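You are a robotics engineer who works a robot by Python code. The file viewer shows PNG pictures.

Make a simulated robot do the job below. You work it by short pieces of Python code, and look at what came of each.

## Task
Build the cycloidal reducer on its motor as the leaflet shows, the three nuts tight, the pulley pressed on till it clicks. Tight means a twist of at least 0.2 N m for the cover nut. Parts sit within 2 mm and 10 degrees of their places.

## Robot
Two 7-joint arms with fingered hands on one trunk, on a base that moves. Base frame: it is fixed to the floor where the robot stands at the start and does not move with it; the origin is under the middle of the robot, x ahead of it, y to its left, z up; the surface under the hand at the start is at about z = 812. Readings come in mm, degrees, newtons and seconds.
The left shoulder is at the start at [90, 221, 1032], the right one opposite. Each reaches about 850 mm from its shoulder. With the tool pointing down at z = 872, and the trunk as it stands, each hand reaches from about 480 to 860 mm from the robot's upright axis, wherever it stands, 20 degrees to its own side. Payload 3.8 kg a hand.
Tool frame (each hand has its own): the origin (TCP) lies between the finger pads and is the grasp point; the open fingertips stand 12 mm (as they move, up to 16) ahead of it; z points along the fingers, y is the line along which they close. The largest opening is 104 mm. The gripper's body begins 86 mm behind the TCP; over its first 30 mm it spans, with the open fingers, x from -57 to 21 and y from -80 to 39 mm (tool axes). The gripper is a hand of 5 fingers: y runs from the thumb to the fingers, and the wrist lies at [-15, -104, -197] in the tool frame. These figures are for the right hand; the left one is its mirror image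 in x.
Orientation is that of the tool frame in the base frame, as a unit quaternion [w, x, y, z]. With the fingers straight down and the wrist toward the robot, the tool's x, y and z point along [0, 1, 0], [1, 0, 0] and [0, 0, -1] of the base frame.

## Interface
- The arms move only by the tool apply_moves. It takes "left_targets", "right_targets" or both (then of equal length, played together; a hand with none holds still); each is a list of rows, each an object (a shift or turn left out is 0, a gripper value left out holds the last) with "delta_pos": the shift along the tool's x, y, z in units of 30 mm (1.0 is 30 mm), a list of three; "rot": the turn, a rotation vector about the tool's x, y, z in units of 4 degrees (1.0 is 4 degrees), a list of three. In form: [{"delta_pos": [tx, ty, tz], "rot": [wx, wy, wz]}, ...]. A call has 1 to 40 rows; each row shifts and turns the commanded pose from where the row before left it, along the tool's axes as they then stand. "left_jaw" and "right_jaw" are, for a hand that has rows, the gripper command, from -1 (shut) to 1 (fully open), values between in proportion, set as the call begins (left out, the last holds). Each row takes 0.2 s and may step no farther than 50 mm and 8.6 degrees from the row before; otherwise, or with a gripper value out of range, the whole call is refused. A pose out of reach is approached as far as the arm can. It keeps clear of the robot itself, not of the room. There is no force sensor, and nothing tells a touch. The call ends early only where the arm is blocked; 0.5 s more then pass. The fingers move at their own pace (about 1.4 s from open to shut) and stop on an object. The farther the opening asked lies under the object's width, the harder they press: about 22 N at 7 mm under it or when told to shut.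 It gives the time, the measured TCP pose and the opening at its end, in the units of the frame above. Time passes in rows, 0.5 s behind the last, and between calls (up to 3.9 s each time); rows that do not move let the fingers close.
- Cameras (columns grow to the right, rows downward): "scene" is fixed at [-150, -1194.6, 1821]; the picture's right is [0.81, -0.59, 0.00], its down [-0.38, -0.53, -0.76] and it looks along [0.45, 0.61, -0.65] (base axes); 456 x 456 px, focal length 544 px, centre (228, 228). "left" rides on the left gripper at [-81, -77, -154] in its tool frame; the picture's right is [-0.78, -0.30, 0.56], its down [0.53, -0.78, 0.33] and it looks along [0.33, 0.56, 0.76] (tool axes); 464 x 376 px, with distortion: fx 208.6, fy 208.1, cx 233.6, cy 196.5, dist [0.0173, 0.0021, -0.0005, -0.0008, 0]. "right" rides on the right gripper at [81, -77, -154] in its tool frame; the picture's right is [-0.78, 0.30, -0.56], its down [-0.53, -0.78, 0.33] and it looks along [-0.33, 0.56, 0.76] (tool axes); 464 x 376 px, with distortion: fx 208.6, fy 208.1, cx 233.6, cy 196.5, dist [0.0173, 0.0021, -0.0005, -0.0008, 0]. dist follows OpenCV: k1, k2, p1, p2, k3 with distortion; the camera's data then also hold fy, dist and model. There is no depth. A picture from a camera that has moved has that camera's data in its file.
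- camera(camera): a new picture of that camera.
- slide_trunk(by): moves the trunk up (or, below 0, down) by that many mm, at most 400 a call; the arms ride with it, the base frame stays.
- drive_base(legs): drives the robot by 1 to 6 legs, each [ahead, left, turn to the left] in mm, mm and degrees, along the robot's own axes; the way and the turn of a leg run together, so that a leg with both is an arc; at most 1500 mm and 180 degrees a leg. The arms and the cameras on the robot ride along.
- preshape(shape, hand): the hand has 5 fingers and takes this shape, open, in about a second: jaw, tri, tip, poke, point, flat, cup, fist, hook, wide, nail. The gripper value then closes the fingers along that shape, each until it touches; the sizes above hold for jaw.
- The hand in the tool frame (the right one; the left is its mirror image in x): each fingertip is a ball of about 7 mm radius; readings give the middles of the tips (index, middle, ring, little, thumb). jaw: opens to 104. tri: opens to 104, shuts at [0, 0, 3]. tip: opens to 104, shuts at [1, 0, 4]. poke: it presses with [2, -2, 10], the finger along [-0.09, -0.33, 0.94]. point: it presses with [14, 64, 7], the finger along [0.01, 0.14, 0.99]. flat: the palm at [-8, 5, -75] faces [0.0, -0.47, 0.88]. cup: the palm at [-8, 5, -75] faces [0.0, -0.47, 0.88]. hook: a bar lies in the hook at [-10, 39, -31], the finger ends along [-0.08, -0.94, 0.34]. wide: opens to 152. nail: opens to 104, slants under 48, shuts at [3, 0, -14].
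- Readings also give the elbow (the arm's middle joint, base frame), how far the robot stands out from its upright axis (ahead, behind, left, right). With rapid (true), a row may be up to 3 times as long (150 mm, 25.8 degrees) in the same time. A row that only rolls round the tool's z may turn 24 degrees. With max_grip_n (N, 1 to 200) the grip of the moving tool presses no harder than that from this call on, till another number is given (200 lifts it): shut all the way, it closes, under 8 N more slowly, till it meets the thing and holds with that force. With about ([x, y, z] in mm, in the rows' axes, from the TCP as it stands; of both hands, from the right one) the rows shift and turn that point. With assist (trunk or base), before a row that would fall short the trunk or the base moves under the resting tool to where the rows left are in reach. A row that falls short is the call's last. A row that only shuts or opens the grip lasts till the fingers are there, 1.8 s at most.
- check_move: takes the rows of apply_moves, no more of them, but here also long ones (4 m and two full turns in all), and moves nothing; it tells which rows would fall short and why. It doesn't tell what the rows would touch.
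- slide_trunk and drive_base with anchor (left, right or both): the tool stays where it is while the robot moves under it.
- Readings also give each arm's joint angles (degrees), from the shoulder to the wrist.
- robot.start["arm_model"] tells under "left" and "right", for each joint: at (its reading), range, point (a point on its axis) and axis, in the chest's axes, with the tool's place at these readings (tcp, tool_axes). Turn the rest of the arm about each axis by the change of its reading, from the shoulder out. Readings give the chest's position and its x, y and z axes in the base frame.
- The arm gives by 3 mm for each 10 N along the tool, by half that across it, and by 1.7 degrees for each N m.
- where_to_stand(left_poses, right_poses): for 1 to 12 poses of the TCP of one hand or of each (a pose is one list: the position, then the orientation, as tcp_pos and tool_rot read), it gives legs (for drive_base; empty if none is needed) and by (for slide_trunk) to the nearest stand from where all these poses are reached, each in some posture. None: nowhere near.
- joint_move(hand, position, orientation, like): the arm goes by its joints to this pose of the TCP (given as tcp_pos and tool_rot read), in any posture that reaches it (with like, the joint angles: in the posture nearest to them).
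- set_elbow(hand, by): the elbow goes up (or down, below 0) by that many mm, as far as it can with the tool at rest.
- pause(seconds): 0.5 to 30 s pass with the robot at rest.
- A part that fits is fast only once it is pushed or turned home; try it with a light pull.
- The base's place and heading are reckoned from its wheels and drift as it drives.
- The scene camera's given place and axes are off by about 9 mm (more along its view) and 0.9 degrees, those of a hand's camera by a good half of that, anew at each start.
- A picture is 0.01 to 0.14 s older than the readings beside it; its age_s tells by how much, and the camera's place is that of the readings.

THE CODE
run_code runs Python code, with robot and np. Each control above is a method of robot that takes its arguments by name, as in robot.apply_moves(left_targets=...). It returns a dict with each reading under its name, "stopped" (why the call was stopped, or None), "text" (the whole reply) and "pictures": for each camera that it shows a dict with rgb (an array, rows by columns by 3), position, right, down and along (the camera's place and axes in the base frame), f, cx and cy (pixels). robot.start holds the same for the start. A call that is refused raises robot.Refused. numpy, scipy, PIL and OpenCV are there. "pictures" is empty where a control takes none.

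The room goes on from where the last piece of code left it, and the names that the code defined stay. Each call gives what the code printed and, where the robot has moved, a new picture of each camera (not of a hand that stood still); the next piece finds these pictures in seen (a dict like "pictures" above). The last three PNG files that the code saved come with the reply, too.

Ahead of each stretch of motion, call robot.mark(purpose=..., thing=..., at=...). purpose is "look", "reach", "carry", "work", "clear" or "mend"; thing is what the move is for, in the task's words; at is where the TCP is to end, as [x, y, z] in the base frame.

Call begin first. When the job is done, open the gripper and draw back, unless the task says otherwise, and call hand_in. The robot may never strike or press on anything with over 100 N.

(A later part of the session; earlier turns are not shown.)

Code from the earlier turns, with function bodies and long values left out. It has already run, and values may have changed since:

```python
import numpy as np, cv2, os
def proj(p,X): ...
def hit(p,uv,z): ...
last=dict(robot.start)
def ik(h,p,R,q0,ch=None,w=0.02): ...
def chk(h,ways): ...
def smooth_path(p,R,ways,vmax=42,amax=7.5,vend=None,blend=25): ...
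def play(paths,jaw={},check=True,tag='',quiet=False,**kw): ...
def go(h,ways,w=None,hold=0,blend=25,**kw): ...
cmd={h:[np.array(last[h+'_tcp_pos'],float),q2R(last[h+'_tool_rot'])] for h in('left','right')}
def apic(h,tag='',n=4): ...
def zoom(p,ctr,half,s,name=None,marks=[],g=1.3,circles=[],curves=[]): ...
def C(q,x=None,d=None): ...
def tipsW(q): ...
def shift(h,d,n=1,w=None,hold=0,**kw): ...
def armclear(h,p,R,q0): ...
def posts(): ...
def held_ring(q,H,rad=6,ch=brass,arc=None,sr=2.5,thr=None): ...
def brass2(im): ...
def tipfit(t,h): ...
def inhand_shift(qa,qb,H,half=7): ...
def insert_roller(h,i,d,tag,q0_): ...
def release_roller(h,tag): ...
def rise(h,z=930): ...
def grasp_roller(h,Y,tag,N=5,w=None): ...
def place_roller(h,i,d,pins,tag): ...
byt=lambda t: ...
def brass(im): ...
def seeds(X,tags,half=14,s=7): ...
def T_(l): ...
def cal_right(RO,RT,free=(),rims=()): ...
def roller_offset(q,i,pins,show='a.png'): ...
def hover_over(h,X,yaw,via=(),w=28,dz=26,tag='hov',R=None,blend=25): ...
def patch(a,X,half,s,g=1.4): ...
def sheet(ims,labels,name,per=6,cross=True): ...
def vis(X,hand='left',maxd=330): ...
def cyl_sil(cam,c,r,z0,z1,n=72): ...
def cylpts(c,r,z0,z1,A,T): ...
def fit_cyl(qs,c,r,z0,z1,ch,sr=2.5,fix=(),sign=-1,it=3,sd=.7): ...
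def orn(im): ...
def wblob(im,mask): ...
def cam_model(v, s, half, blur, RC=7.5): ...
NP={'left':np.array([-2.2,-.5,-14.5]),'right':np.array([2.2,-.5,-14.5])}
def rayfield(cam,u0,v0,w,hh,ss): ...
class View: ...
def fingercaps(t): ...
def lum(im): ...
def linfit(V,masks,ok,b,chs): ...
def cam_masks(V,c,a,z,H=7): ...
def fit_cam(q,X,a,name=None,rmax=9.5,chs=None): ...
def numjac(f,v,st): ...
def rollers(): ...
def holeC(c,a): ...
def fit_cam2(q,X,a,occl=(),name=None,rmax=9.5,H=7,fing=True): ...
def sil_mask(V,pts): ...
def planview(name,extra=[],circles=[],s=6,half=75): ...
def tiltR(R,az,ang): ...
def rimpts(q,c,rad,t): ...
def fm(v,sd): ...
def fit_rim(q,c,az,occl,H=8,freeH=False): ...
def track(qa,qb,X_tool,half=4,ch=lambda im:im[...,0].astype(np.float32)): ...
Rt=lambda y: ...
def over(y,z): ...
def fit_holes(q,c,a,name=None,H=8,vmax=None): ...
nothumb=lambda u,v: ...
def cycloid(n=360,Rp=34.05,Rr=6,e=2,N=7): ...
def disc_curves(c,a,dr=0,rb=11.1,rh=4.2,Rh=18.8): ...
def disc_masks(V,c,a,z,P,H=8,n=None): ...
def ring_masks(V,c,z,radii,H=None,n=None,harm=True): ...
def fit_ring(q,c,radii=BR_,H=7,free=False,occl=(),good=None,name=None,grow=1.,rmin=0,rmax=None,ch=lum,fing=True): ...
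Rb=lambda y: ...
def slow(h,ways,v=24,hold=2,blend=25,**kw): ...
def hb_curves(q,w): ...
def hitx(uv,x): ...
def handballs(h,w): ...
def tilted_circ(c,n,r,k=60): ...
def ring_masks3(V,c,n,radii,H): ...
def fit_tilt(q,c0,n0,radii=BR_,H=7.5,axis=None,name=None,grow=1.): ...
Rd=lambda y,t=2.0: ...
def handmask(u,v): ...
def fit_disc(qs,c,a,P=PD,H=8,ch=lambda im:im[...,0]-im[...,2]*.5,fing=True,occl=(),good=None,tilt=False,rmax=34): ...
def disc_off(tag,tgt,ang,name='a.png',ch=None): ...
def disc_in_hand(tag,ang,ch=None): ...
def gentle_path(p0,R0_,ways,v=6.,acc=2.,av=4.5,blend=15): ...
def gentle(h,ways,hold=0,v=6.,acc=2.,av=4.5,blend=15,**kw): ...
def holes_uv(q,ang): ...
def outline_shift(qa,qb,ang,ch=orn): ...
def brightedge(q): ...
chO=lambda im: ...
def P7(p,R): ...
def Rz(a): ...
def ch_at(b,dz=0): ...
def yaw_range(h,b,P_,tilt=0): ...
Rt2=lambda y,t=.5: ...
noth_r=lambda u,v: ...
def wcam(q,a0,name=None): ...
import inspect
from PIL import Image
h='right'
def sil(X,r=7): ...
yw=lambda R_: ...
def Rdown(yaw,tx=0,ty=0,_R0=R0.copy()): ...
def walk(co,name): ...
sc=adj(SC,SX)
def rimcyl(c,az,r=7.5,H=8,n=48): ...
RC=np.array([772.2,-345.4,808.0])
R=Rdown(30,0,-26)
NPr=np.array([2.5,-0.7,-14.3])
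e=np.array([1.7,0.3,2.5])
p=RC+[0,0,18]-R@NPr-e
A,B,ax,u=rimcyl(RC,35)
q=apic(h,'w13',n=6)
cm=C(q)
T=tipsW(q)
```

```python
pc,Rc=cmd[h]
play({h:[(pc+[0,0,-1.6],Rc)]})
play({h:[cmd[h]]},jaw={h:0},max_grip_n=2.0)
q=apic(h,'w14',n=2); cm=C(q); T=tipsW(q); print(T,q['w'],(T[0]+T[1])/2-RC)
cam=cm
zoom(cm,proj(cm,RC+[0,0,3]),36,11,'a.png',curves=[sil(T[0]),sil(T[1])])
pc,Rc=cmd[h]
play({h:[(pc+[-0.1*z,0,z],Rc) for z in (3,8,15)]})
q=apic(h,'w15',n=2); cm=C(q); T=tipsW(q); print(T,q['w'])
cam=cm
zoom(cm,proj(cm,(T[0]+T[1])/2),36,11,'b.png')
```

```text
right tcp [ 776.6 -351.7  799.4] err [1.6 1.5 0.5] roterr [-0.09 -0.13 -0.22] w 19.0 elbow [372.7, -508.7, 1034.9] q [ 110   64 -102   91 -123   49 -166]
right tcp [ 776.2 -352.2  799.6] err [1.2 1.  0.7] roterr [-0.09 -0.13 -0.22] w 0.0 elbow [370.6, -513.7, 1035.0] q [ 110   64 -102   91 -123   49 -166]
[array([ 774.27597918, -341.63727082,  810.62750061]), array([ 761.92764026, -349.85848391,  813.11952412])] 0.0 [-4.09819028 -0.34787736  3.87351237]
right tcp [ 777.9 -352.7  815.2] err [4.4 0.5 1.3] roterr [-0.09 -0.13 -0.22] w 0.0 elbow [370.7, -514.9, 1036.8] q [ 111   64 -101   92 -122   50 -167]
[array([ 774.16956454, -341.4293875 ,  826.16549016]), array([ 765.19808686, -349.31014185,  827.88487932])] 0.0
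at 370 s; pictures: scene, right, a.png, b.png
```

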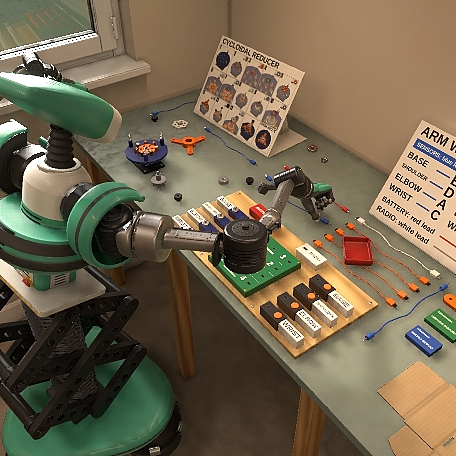

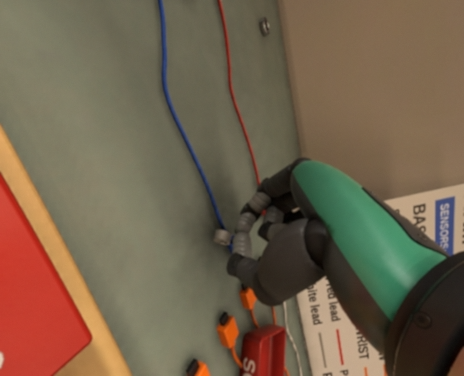

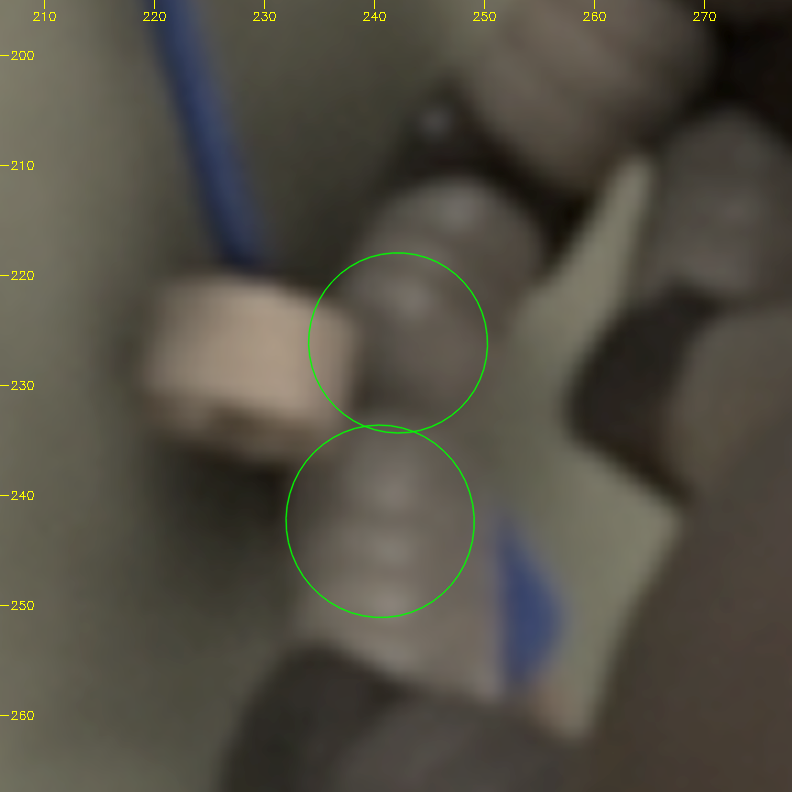

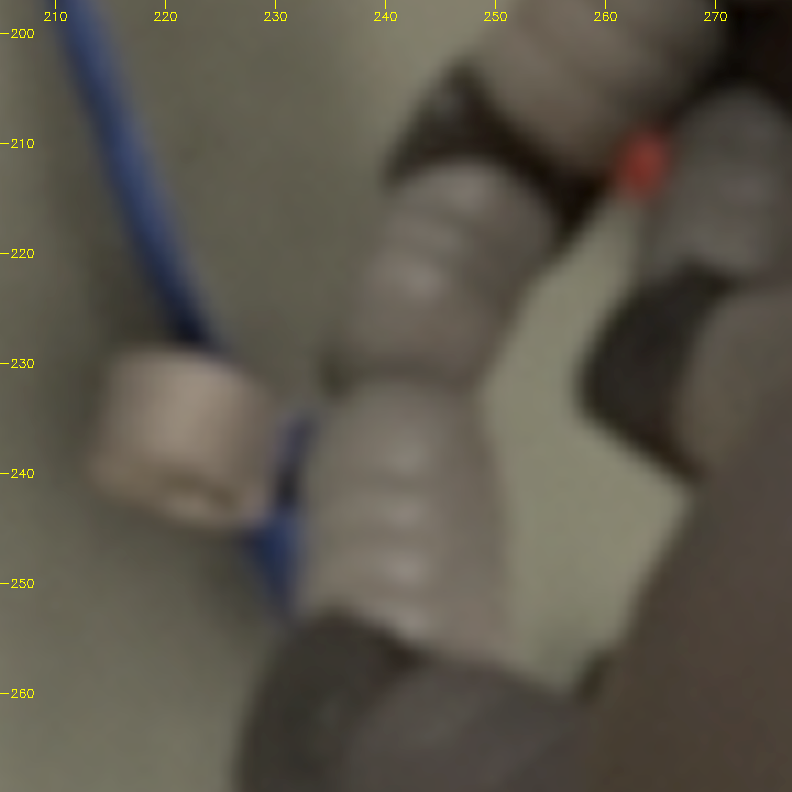

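```python
q=apic(h,'w16',n=8); cm=C(q); cam=cm
sc['rgb']=np.mean([robot.camera(camera='scene')['pictures']['scene']['rgb'] for _ in range(8)],0).round().astype(np.uint8)
zoom(cm,(224,236),24,16,'a.png',g=1.8)
zoom(sc,(316,216),14,28,'b.png',g=1.0)
print(hit(cm,(221.3,237),808))
print(last['time'])
```

```text
[ 766.00929936 -347.6510264   808.        ]
370.3
at 370 s; pictures: a.png, b.png
```

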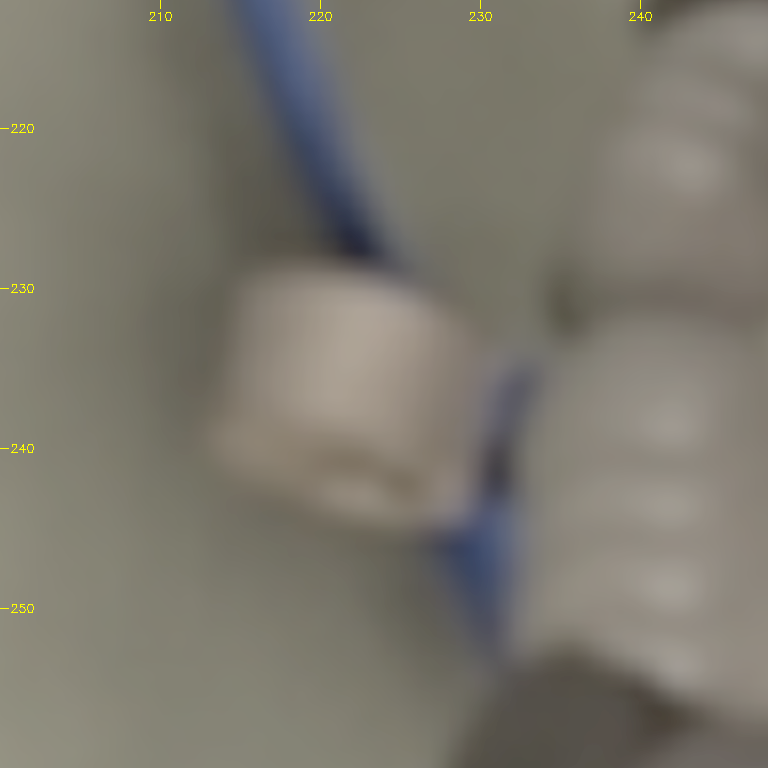

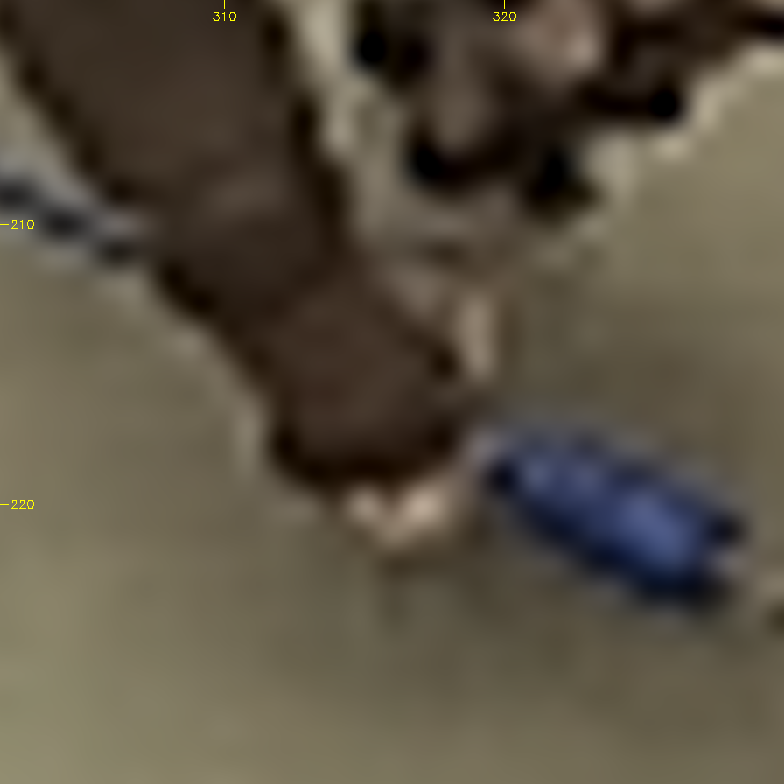

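```python
qn=np.array(last['right_joint angles']); 
o=ik(h,cmd[h][0],cmd[h][1],qn); print(o)
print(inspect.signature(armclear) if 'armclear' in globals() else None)
ims=[]
RC2=hit(cm,(221.3,237),808)
def rimcyl2(c,az,el=0,r=7.5,H=8,n=48):
    ax=np.array([np.cos(np.radians(az))*np.cos(np.radians(el)),np.sin(np.radians(az))*np.cos(np.radians(el)),np.sin(np.radians(el))]); u=np.cross([0,0,1],ax); u/=np.linalg.norm(u); v=np.cross(ax,u); t=np.linspace(0,2*np.pi,n)
    ring=r*(np.cos(t)[:,None]*u+np.sin(t)[:,None]*v)
    return c-ax*H/2+ring, c+ax*H/2+ring
for el in (0,-15):
  for az in (25,35,45,55):
    zoom(cm,(221,237),14,14,'t.png',g=1.8,curves=list(rimcyl2(RC2,az,el))); ims.append(Image.open('t.png').copy())
W_=ims[0].size[0]; S_=Image.new('RGB',(W_*4,W_*2))
for i,m in enumerate(ims): S_.paste(m,((i%4)*W_,(i//4)*W_))
S_.save('a.png')
```

```text
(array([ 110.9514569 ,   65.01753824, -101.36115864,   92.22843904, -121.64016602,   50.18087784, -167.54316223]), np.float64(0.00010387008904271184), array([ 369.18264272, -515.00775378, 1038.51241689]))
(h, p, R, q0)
at 370 s; pictures: t.png, a.png
```

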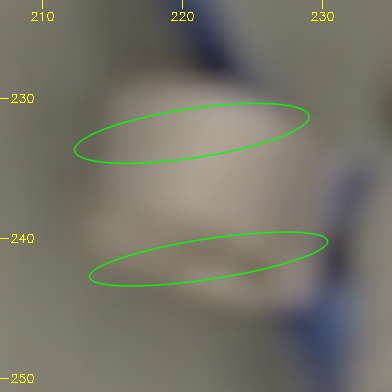

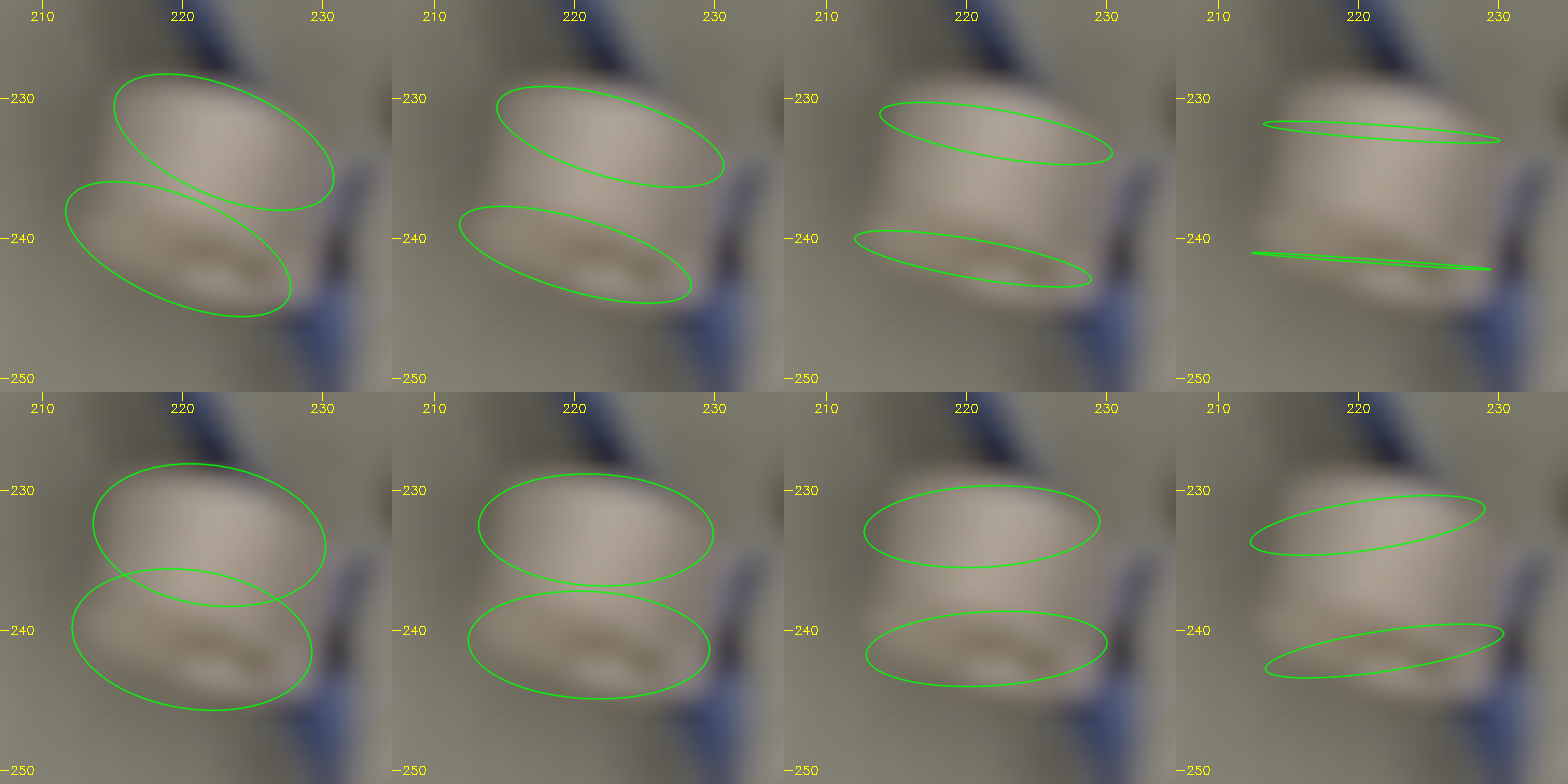

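```python
X=hit(cm,(221.3,237),804.5); print(X, proj(cm,X+[0,0,10])-proj(cm,X))
t=np.linspace(0,2*np.pi,48); ring=7.5*np.c_[np.cos(t),np.sin(t),0*t]
zoom(cm,(221,237),14,28,'a.png',g=2.0,curves=[X+ring+[0,0,4],X+ring-[0,0,4]])
zoom(sc,(316,218),10,40,'b.png',g=1.0,curves=[X+ring+[0,0,4]+[3,4,0],X+ring-[0,0,4]+[3,4,0]]+list(rimcyl2(RC2+[3,4,0],35)))
im=cm['rgb'] if 'rgb' in cm else q['rgb']
sub=q['rgb'][222:252,207:237].astype(float).mean(2); sub=(sub-sub.min())/(sub.max()-sub.min())
Image.fromarray((sub*255).astype(np.uint8)).resize((780,780),Image.BICUBIC).save('c.png')
```

```text
[ 770.14364609 -350.2770267   804.5       ] [9.19185639 0.40526013]
at 370 s; pictures: a.png, b.png, c.png
```

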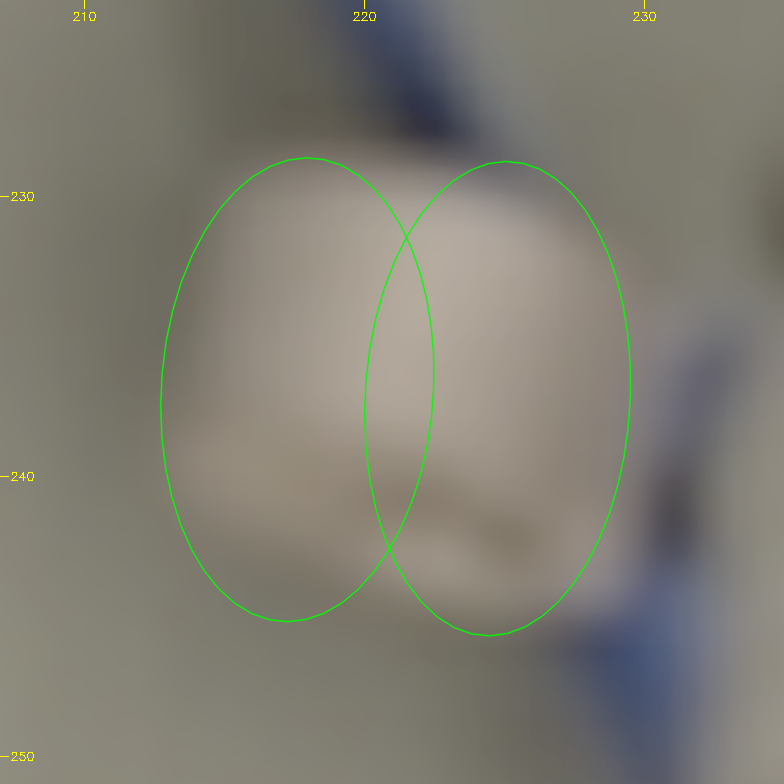

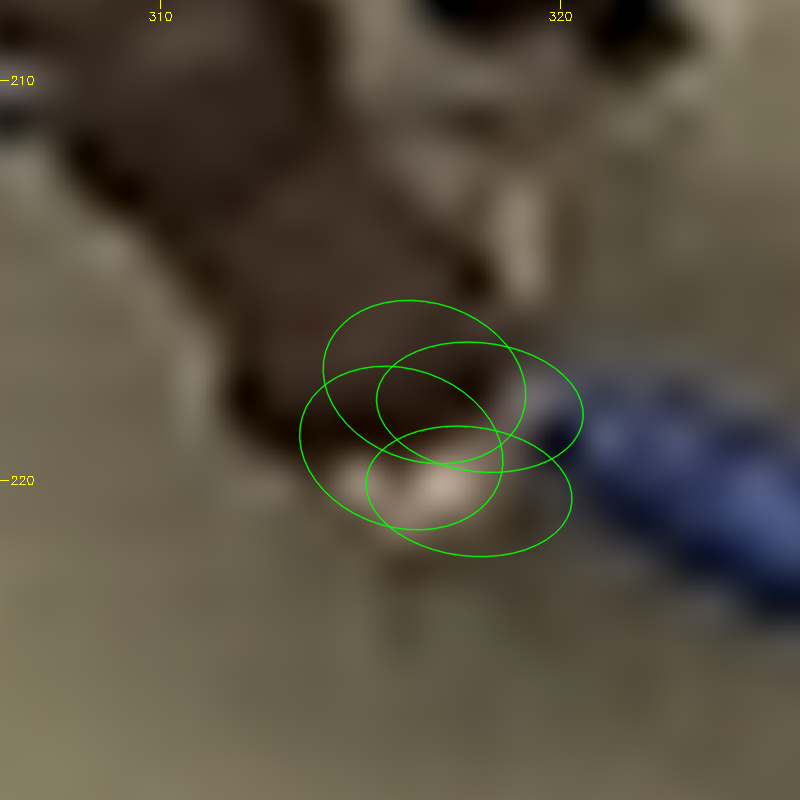

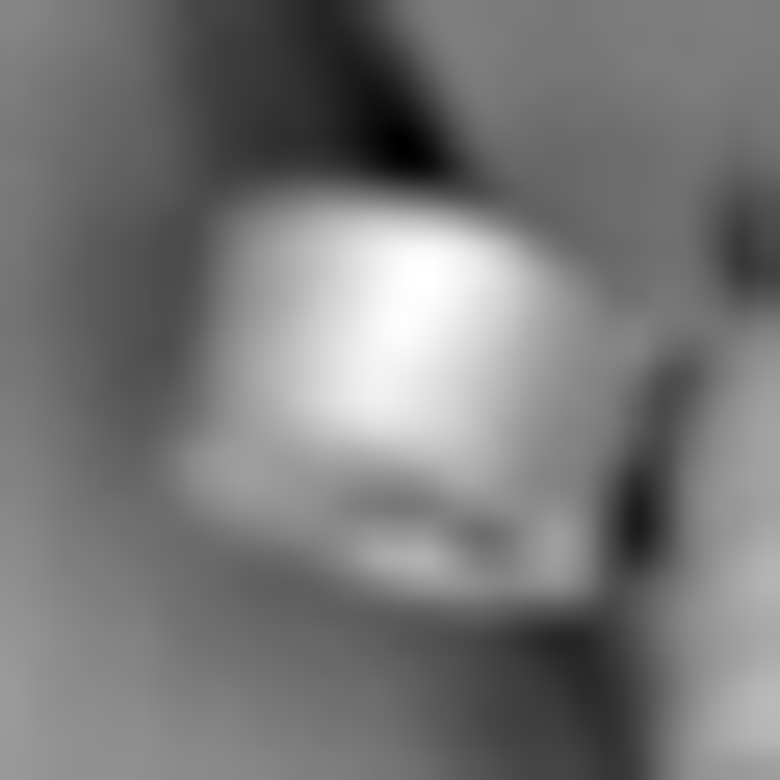

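```python
RC=RC2.copy(); AZ=36
uu=np.array([-np.sin(np.radians(AZ)),np.cos(np.radians(AZ)),0]); axx=np.array([uu[1],-uu[0],0])
R=Rdown(33,0,-29); e=np.array([2.5,0.8,0.8])
p=RC+uu*17+[0,0,2.3]-R@NPr-e
print(chk(h,[(p+[0,0,12],R),(p,R),(p-uu*17,R)]).split('\n')[0])
pc,Rc=cmd[h]
r=slow(h,[(p+[0,0,13],R),(p,R)],v=10,hold=0,blend=6,jaw={h:13}) if False else play({h:[(pc*0.6+0.4*(p+[0,0,14]),Rdown(31.5,0,-27.5)),(p+[0,0,13],R),(p+[0,0,8],R),(p+[0,0,3],R),(p,R)]},jaw={h:13.5})
q=apic(h,'w17',n=6); cm=C(q); T=tipsW(q); M=(T[0]+T[1])/2-RC; print(T,q['w'],M@axx,M@uu,M[2])
cam=cm
zoom(cm,proj(cm,RC+uu*8),36,11,'a.png',g=1.7,curves=list(rimcyl2(RC,AZ))+[sil(T[0]),sil(T[1])])
```

```text
every row is in reach
right tcp [ 761.  -341.7  800.7] err [1.9 0.3 2.5] roterr [ 0.15  0.28 -0.3 ] w 12.7 elbow [362.9, -520.0, 1033.5] q [ 110   66 -102   97 -128   50 -165]
[array([ 768.08581606, -326.22983389,  810.32269551]), array([ 743.84227828, -341.58526417,  811.98451276])] 12.7 -0.048566418659509614 17.02315783968053 3.1536041350398136
at 372 s; pictures: scene, right, a.png
```

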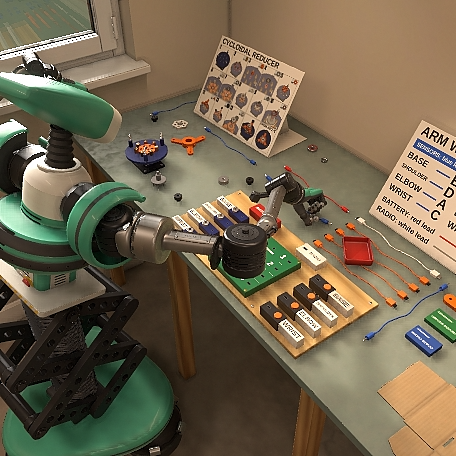

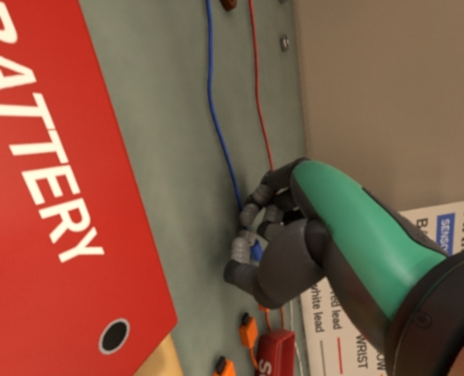

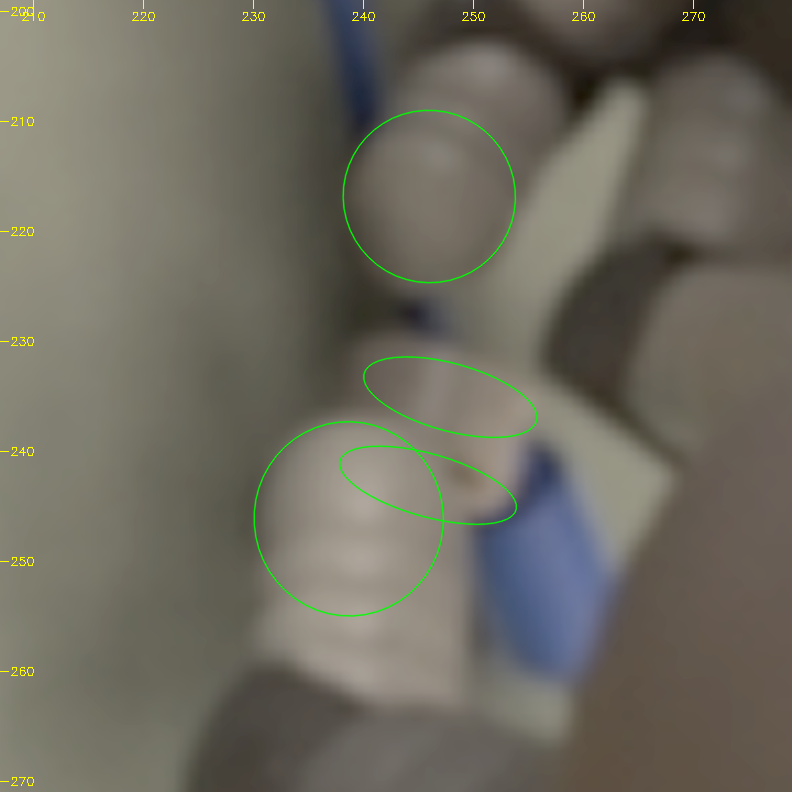

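```python
q=apic(h,'w18',n=8); cm=C(q)
X=hit(cm,(247.2,237.5),804.5); print(X)
zoom(cm,(247,237),14,28,'a.png',g=2.0,curves=[X+ring+[0,0,4],X+ring-[0,0,4]])
sub=q['rgb'][222:252,232:262].astype(float).mean(2); sub=(sub-sub.min())/(sub.max()-sub.min())
Image.fromarray((sub*255).astype(np.uint8)).resize((780,780),Image.BICUBIC).save('c.png')
sc['rgb']=np.mean([robot.camera(camera='scene')['pictures']['scene']['rgb'] for _ in range(8)],0).round().astype(np.uint8)
zoom(sc,(316,218),10,40,'b.png',g=1.0)
```

```text
[ 773.35736387 -350.18827264  804.5       ]
at 372 s; pictures: a.png, c.png, b.png
```

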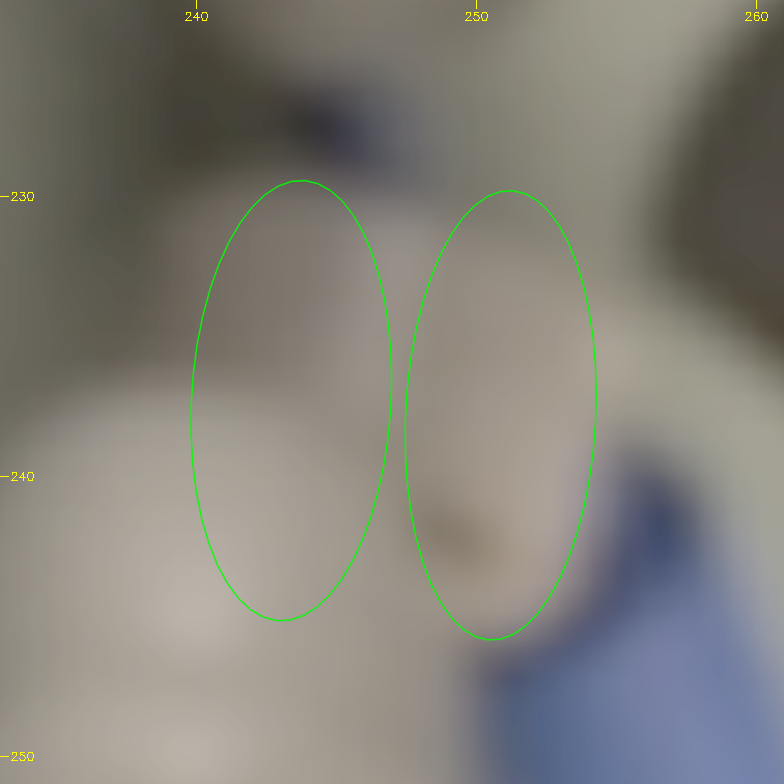

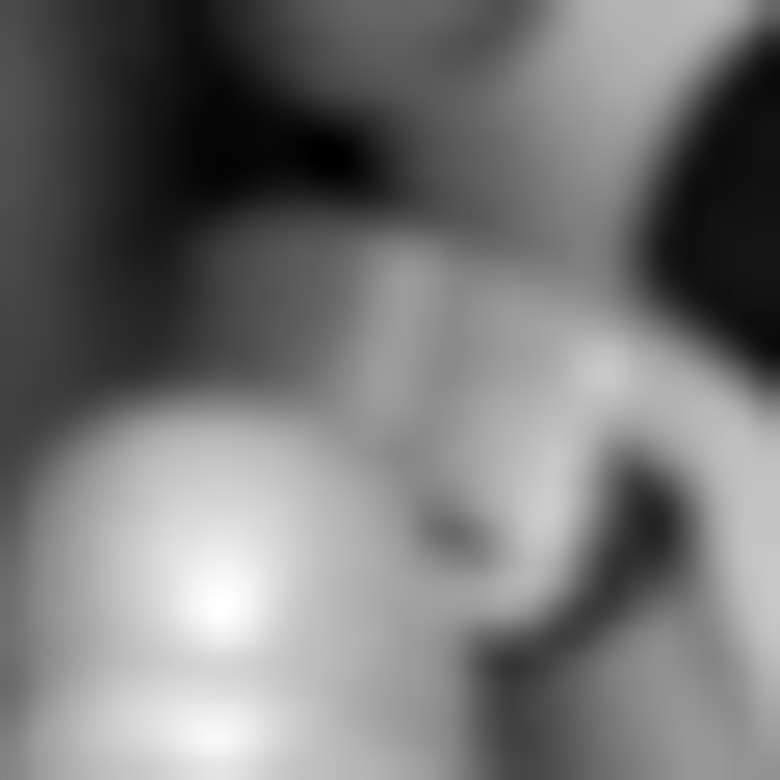

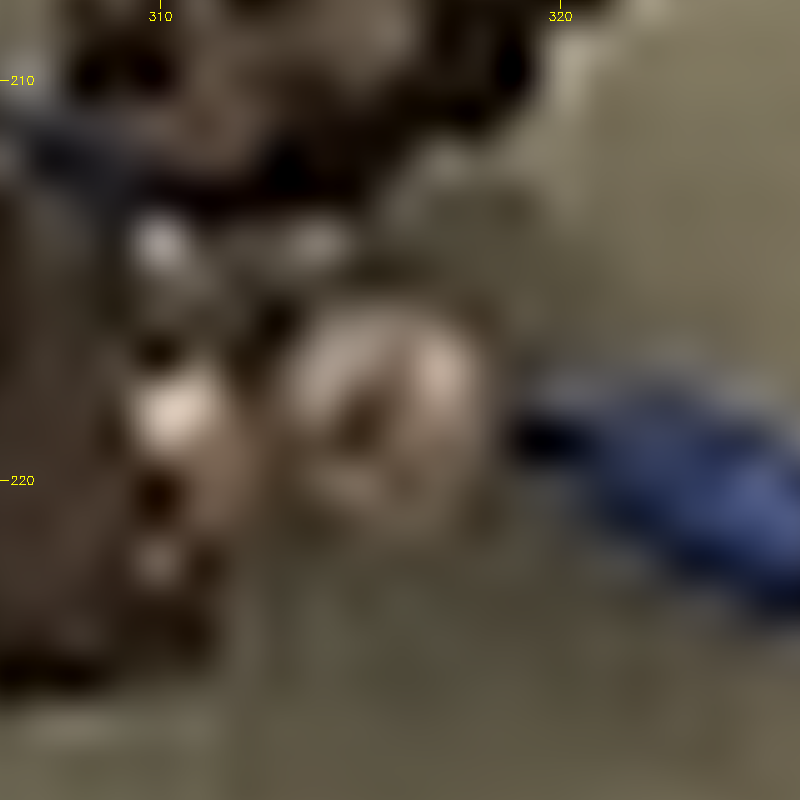

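```python
robot.mark(purpose='mend',thing='white cam',at=[770,-354,799])
pc,Rc=cmd[h]
d0=axx*0.7+[0,0,-1.2]
play({h:[(pc+d0-uu*s_,Rc) for s_ in (3,7,11,14,16)]})
q=apic(h,'w19',n=6); cm=C(q); T=tipsW(q); M=(T[0]+T[1])/2-RC; print(T,q['w'],M@axx,M@uu,M[2])
cam=cm
zoom(cm,proj(cm,RC),30,13,'a.png',g=1.7,curves=list(rimcyl2(RC,AZ))+[sil(T[0]),sil(T[1]),np.linspace(T[0],T[1],10)])
sc['rgb']=np.mean([robot.camera(camera='scene')['pictures']['scene']['rgb'] for _ in range(8)],0).round().astype(np.uint8)
zoom(sc,(316,218),14,28,'b.png',g=1.0)
```

```text
right tcp [ 769.7 -355.1  798.2] err [ 0.7 -0.6  1.2] roterr [ 0.19  0.13 -0.26] w 13.7 elbow [365.6, -518.5, 1032.5] q [ 109   66 -102   94 -126   48 -168]
[array([ 776.2157251 , -338.76175777,  809.14541337]), array([ 752.62316499, -354.02260493,  810.70671124])] 13.7 -0.5462886002084635 1.952919956103475 1.9260623035459048
at 373 s; pictures: scene, right, a.png, b.png
```

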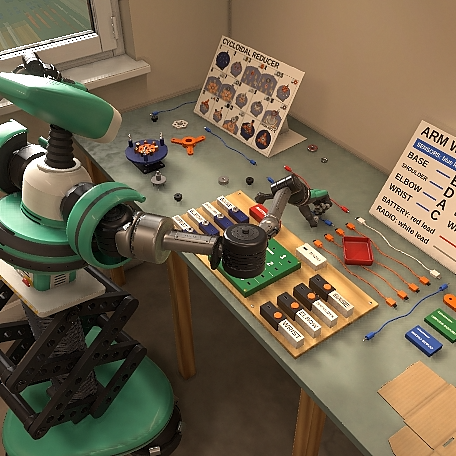

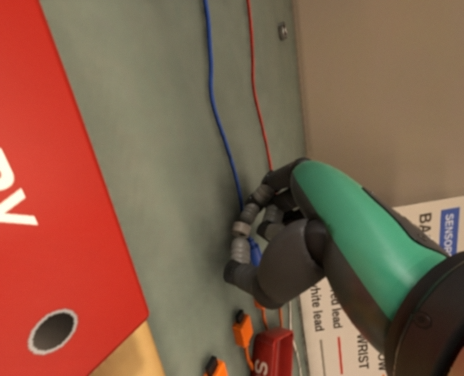

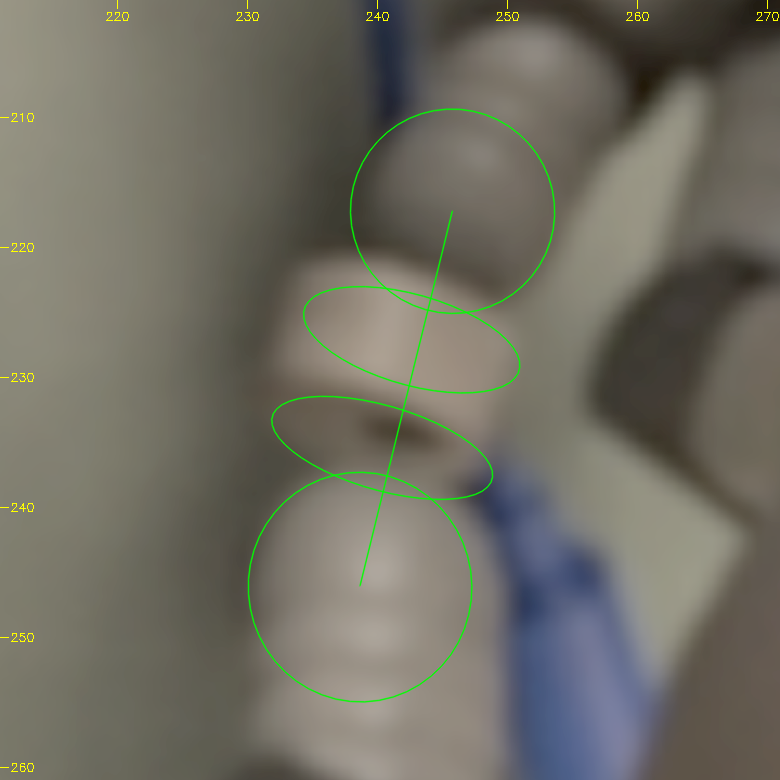

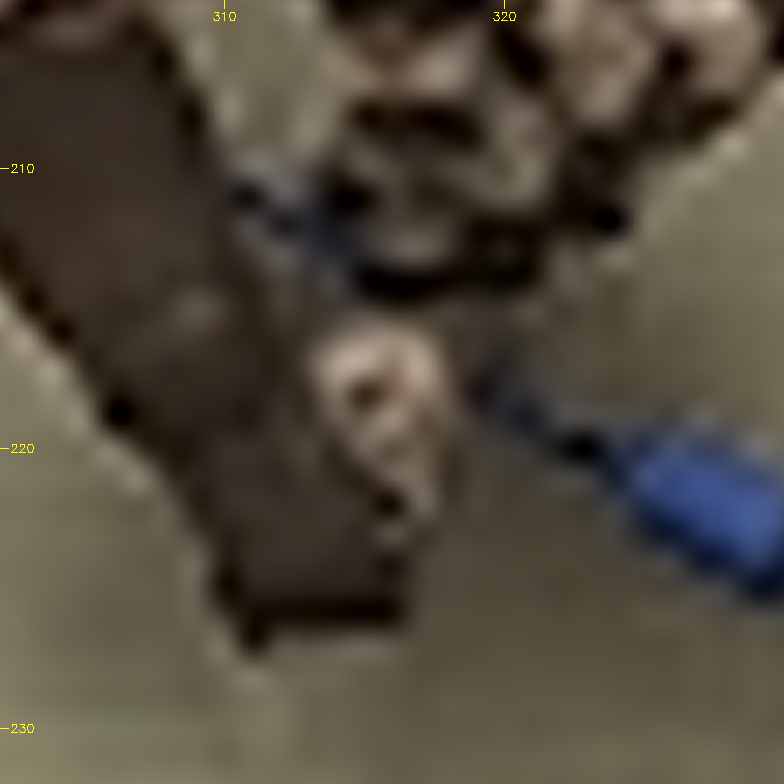

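```python
play({h:[cmd[h]]},jaw={h:0},max_grip_n=1.5)
q=apic(h,'w20',n=2); cm=C(q); T=tipsW(q); print(T,q['w'],np.linalg.norm(T[0]-T[1]))
cam=cm
zoom(cm,(242,231),30,13,'a.png',g=1.7,curves=[sil(T[0]),sil(T[1])])
if np.linalg.norm(T[0]-T[1])>16.5:
    robot.mark(purpose='carry',thing='white cam',at=[585,95,797])
    pc,Rc=cmd[h]
    play({h:[(pc+[0,0,z]-axx*0.2*z,Rc) for z in (3,8,15)]})
    q=apic(h,'w21',n=2); cm=C(q); T=tipsW(q); print(T,q['w'],np.linalg.norm(T[0]-T[1]))
    zoom(cm,(242,231),30,13,'b.png',g=1.7)
```

```text
right tcp [ 770.2 -353.9  796.7] err [ 1.2  0.6 -0.3] roterr [ 0.19  0.13 -0.26] w 5.4 elbow [365.6, -518.5, 1032.5] q [ 109   66 -102   94 -126   48 -167]
[array([ 770.41780084, -341.20170464,  807.74895048]), array([ 754.07043424, -352.01068171,  810.64888493])] 5.4 19.81110799526362
right tcp [ 767.8 -357.5  813. ] err [ 1.2 -1.2  1. ] roterr [ 0.19  0.13 -0.26] w 5.4 elbow [361.4, -520.6, 1035.9] q [ 110   67 -101   95 -124   49 -169]
[array([ 767.70905531, -345.16390234,  822.69037988]), array([ 751.35766431, -355.96383417,  825.60130496])] 5.4 19.811107995263622
at 376 s; pictures: scene, right, a.png, b.png
```

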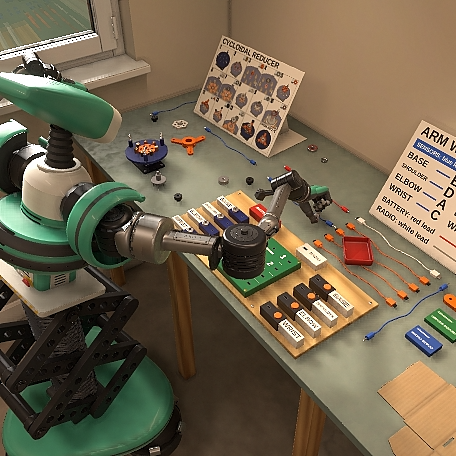

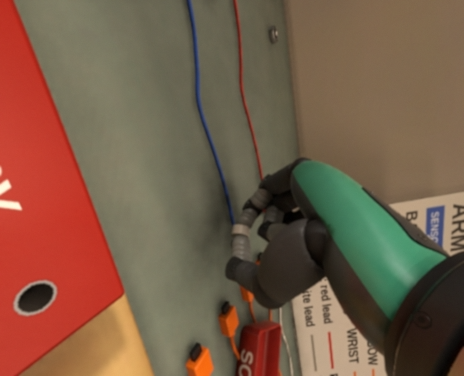

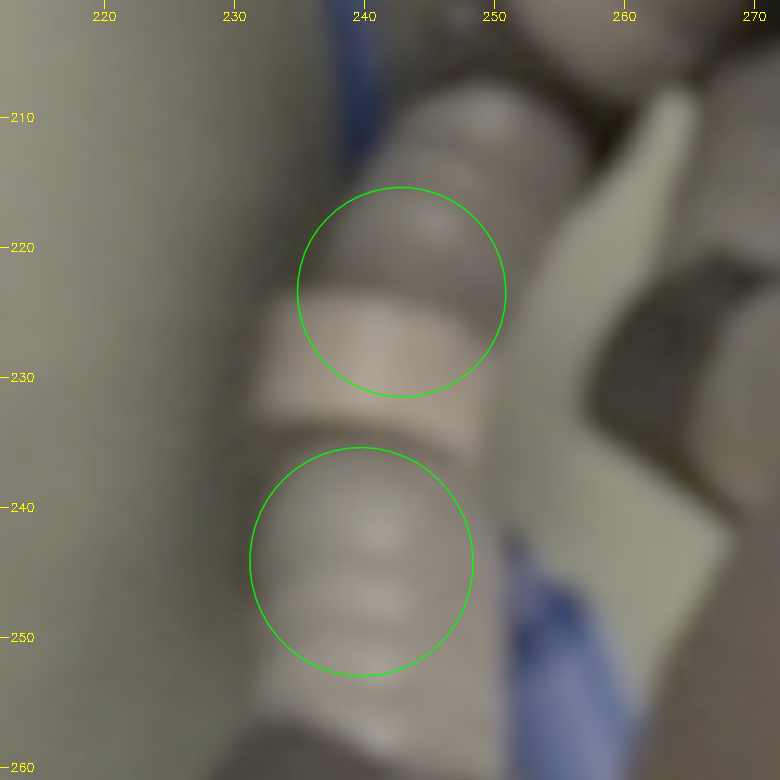

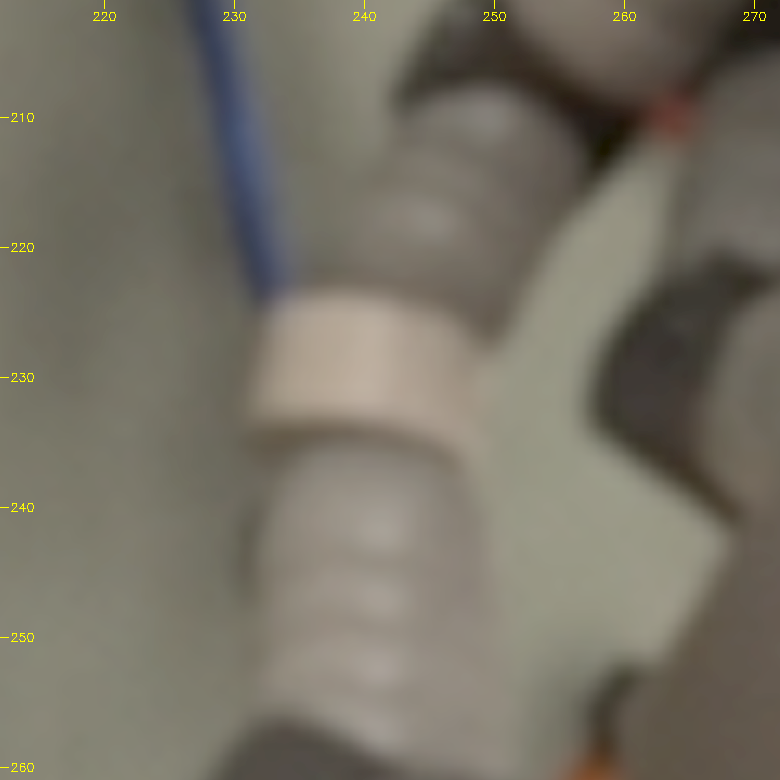

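```python
SP=np.array([590,112,800.6+9.4]); R=Rdown(0); NPh=np.array([2.8,-2.2,-14.3]); e=np.array([1.5,0.3,1.3])
p=SP-R@NPh-e
robot.mark(purpose='carry',thing='white cam',at=p.round(0).tolist())
ways=[(np.array([745,-290,842.]),Rdown(22,0,-20)),(np.array([680,-110,845.]),Rdown(8,0,-5)),(np.array([610,60,830.]),Rdown(1)),(p+[0,0,12],R),(p+[0,0,4],R)]
print(chk(h,ways).split('\n')[0])
gentle(h,ways,v=30,acc=6,av=5,blend=30)
q=apic(h,'w22',n=2); cm=C(q); T=tipsW(q); print(T,q['w'],np.linalg.norm(T[0]-T[1]))
zoom(cm,(242,231),30,13,'b.png',g=1.5)
```

```text
every row is in reach
rows 22
right tcp [591.7 109.7 798.9] err [1.  0.8 0.5] roterr [-0.24  0.08  0.  ] w 5.4 elbow [466.4, -234.8, 1031.6] q [ 108    4  -97   85 -125   86  -85]
[array([599.12867177, 113.93489555, 812.46911885]), array([579.53271091, 112.33044717, 814.89894671])] 5.4 19.81110799526368
at 380 s; pictures: scene, right, b.png
```

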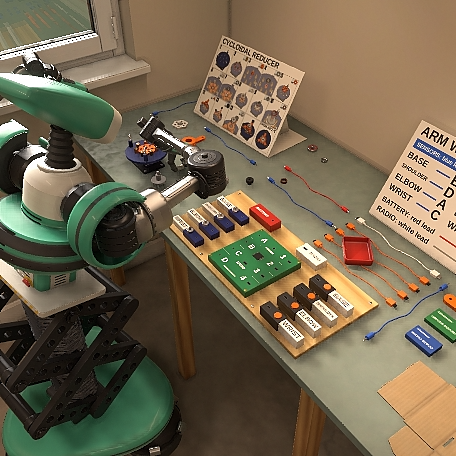

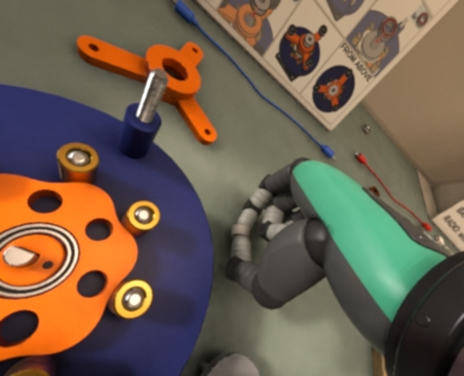

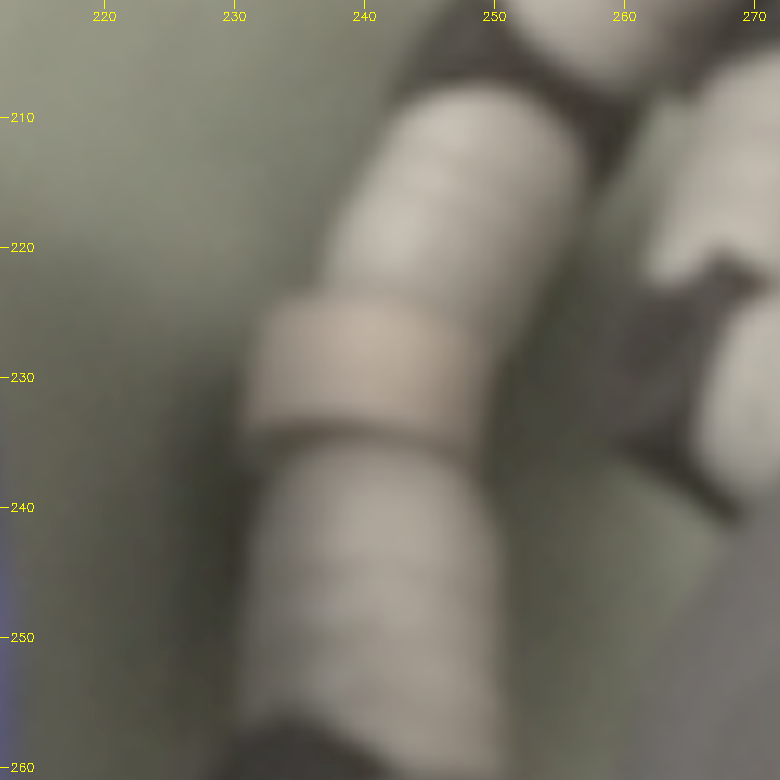

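```python
shift(h,[0,0,-4.2],n=2)
robot.mark(purpose='clear',thing='white cam',at=[592,110,830])
play({h:[cmd[h]]},jaw={h:20})
q=apic(h,'w23',n=6); cm=C(q); T=tipsW(q); print(T,q['w'])
zoom(cm,(242,231),30,13,'b.png',g=1.5)
```

```text
right tcp [593.7 108.9 796.4] err [3.  0.  2.2] roterr [-0.16  0.    0.  ] w 5.4 elbow [463.1, -231.6, 1032.0] q [ 107    4  -97   85 -126   85  -85]
right tcp [593.7 109.2 796. ] err [3.  0.3 1.8] roterr [-0.16  0.    0.  ] w 19.7 elbow [463.1, -231.6, 1032.0] q [ 107    4  -97   85 -126   85  -85]
[array([609.96864609, 113.2305669 , 808.29007796]), array([574.57391502, 111.5843614 , 811.1296237 ])] 19.7
at 383 s; pictures: scene, right, b.png
```

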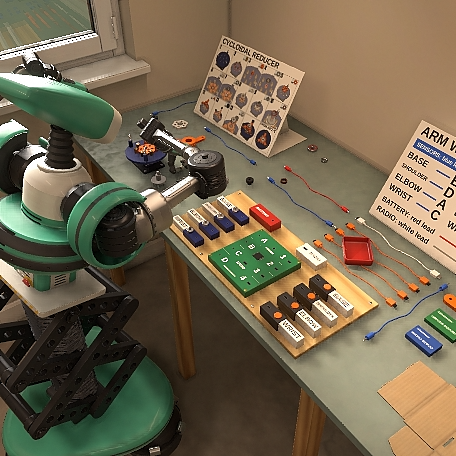

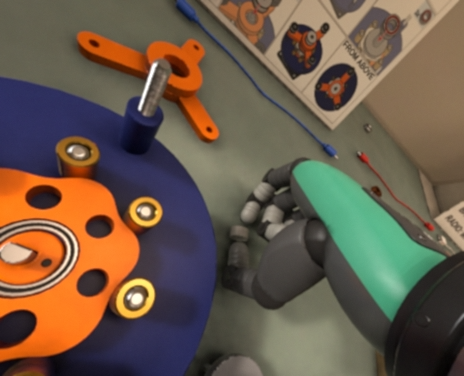

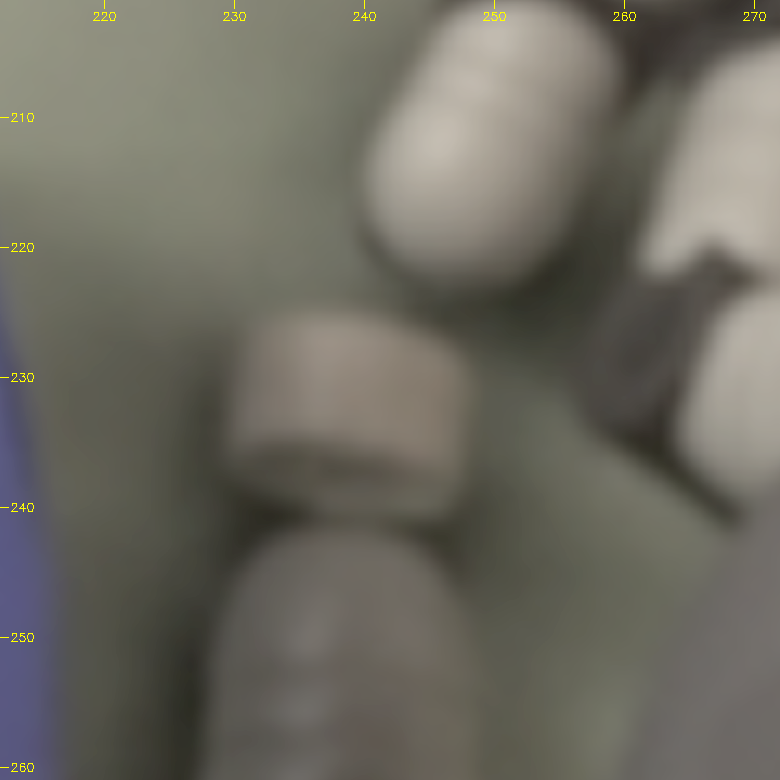

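```python
cm=C(q); RC=hit(cm,(238.7,233),808); print(RC)
pc,Rc=cmd['right']
robot.mark(purpose='reach',thing='white cam',at=[612,112,835])
pr=smooth_path(pc,Rc,[(pc+[0,0,30],Rc),(np.array([660,-40,880.]),Rdown(-5)),(np.array([720,-170,890.]),Rdown(-10))],vmax=42)
pl0,Rl0=cmd['left']
pl=smooth_path(pl0,Rl0,[(np.array([500,230,945.]),Rdown(-25)),(np.array([600,125,925.]),Rdown(-44)),(np.array([614,112,836.]),Rdown(-46))],vmax=42)
print(len(pr),len(pl))
pl=[(pl0,Rl0)]*4+pl
play({'right':pr,'left':pl},jaw={'left':34})
h='left'
q=apic(h,'w24',n=10); cm=C(q)
zoom(cm,proj(cm,RC),14,28,'a.png',g=1.6)
```

```text
[590.43943669 114.62168853 808.        ]
9 11
right tcp [ 721.1 -169.4  888. ] err [ 1.1  0.6 -2. ] roterr [ 0.25  0.06 -0.3 ] w 19.6 elbow [431.8, -438.3, 1061.7] q [ 115   46  -92   96 -119   81 -107]
left tcp [613.4 113.8 831.7] err [-0.6  1.8 -4.3] roterr [0.02 0.26 0.05] w 32.0 elbow [275.7, 373.5, 1076.9] q [ 121   47 -108   97  106  -45  -12]
at 386 s; pictures: scene, right, left, a.png
```

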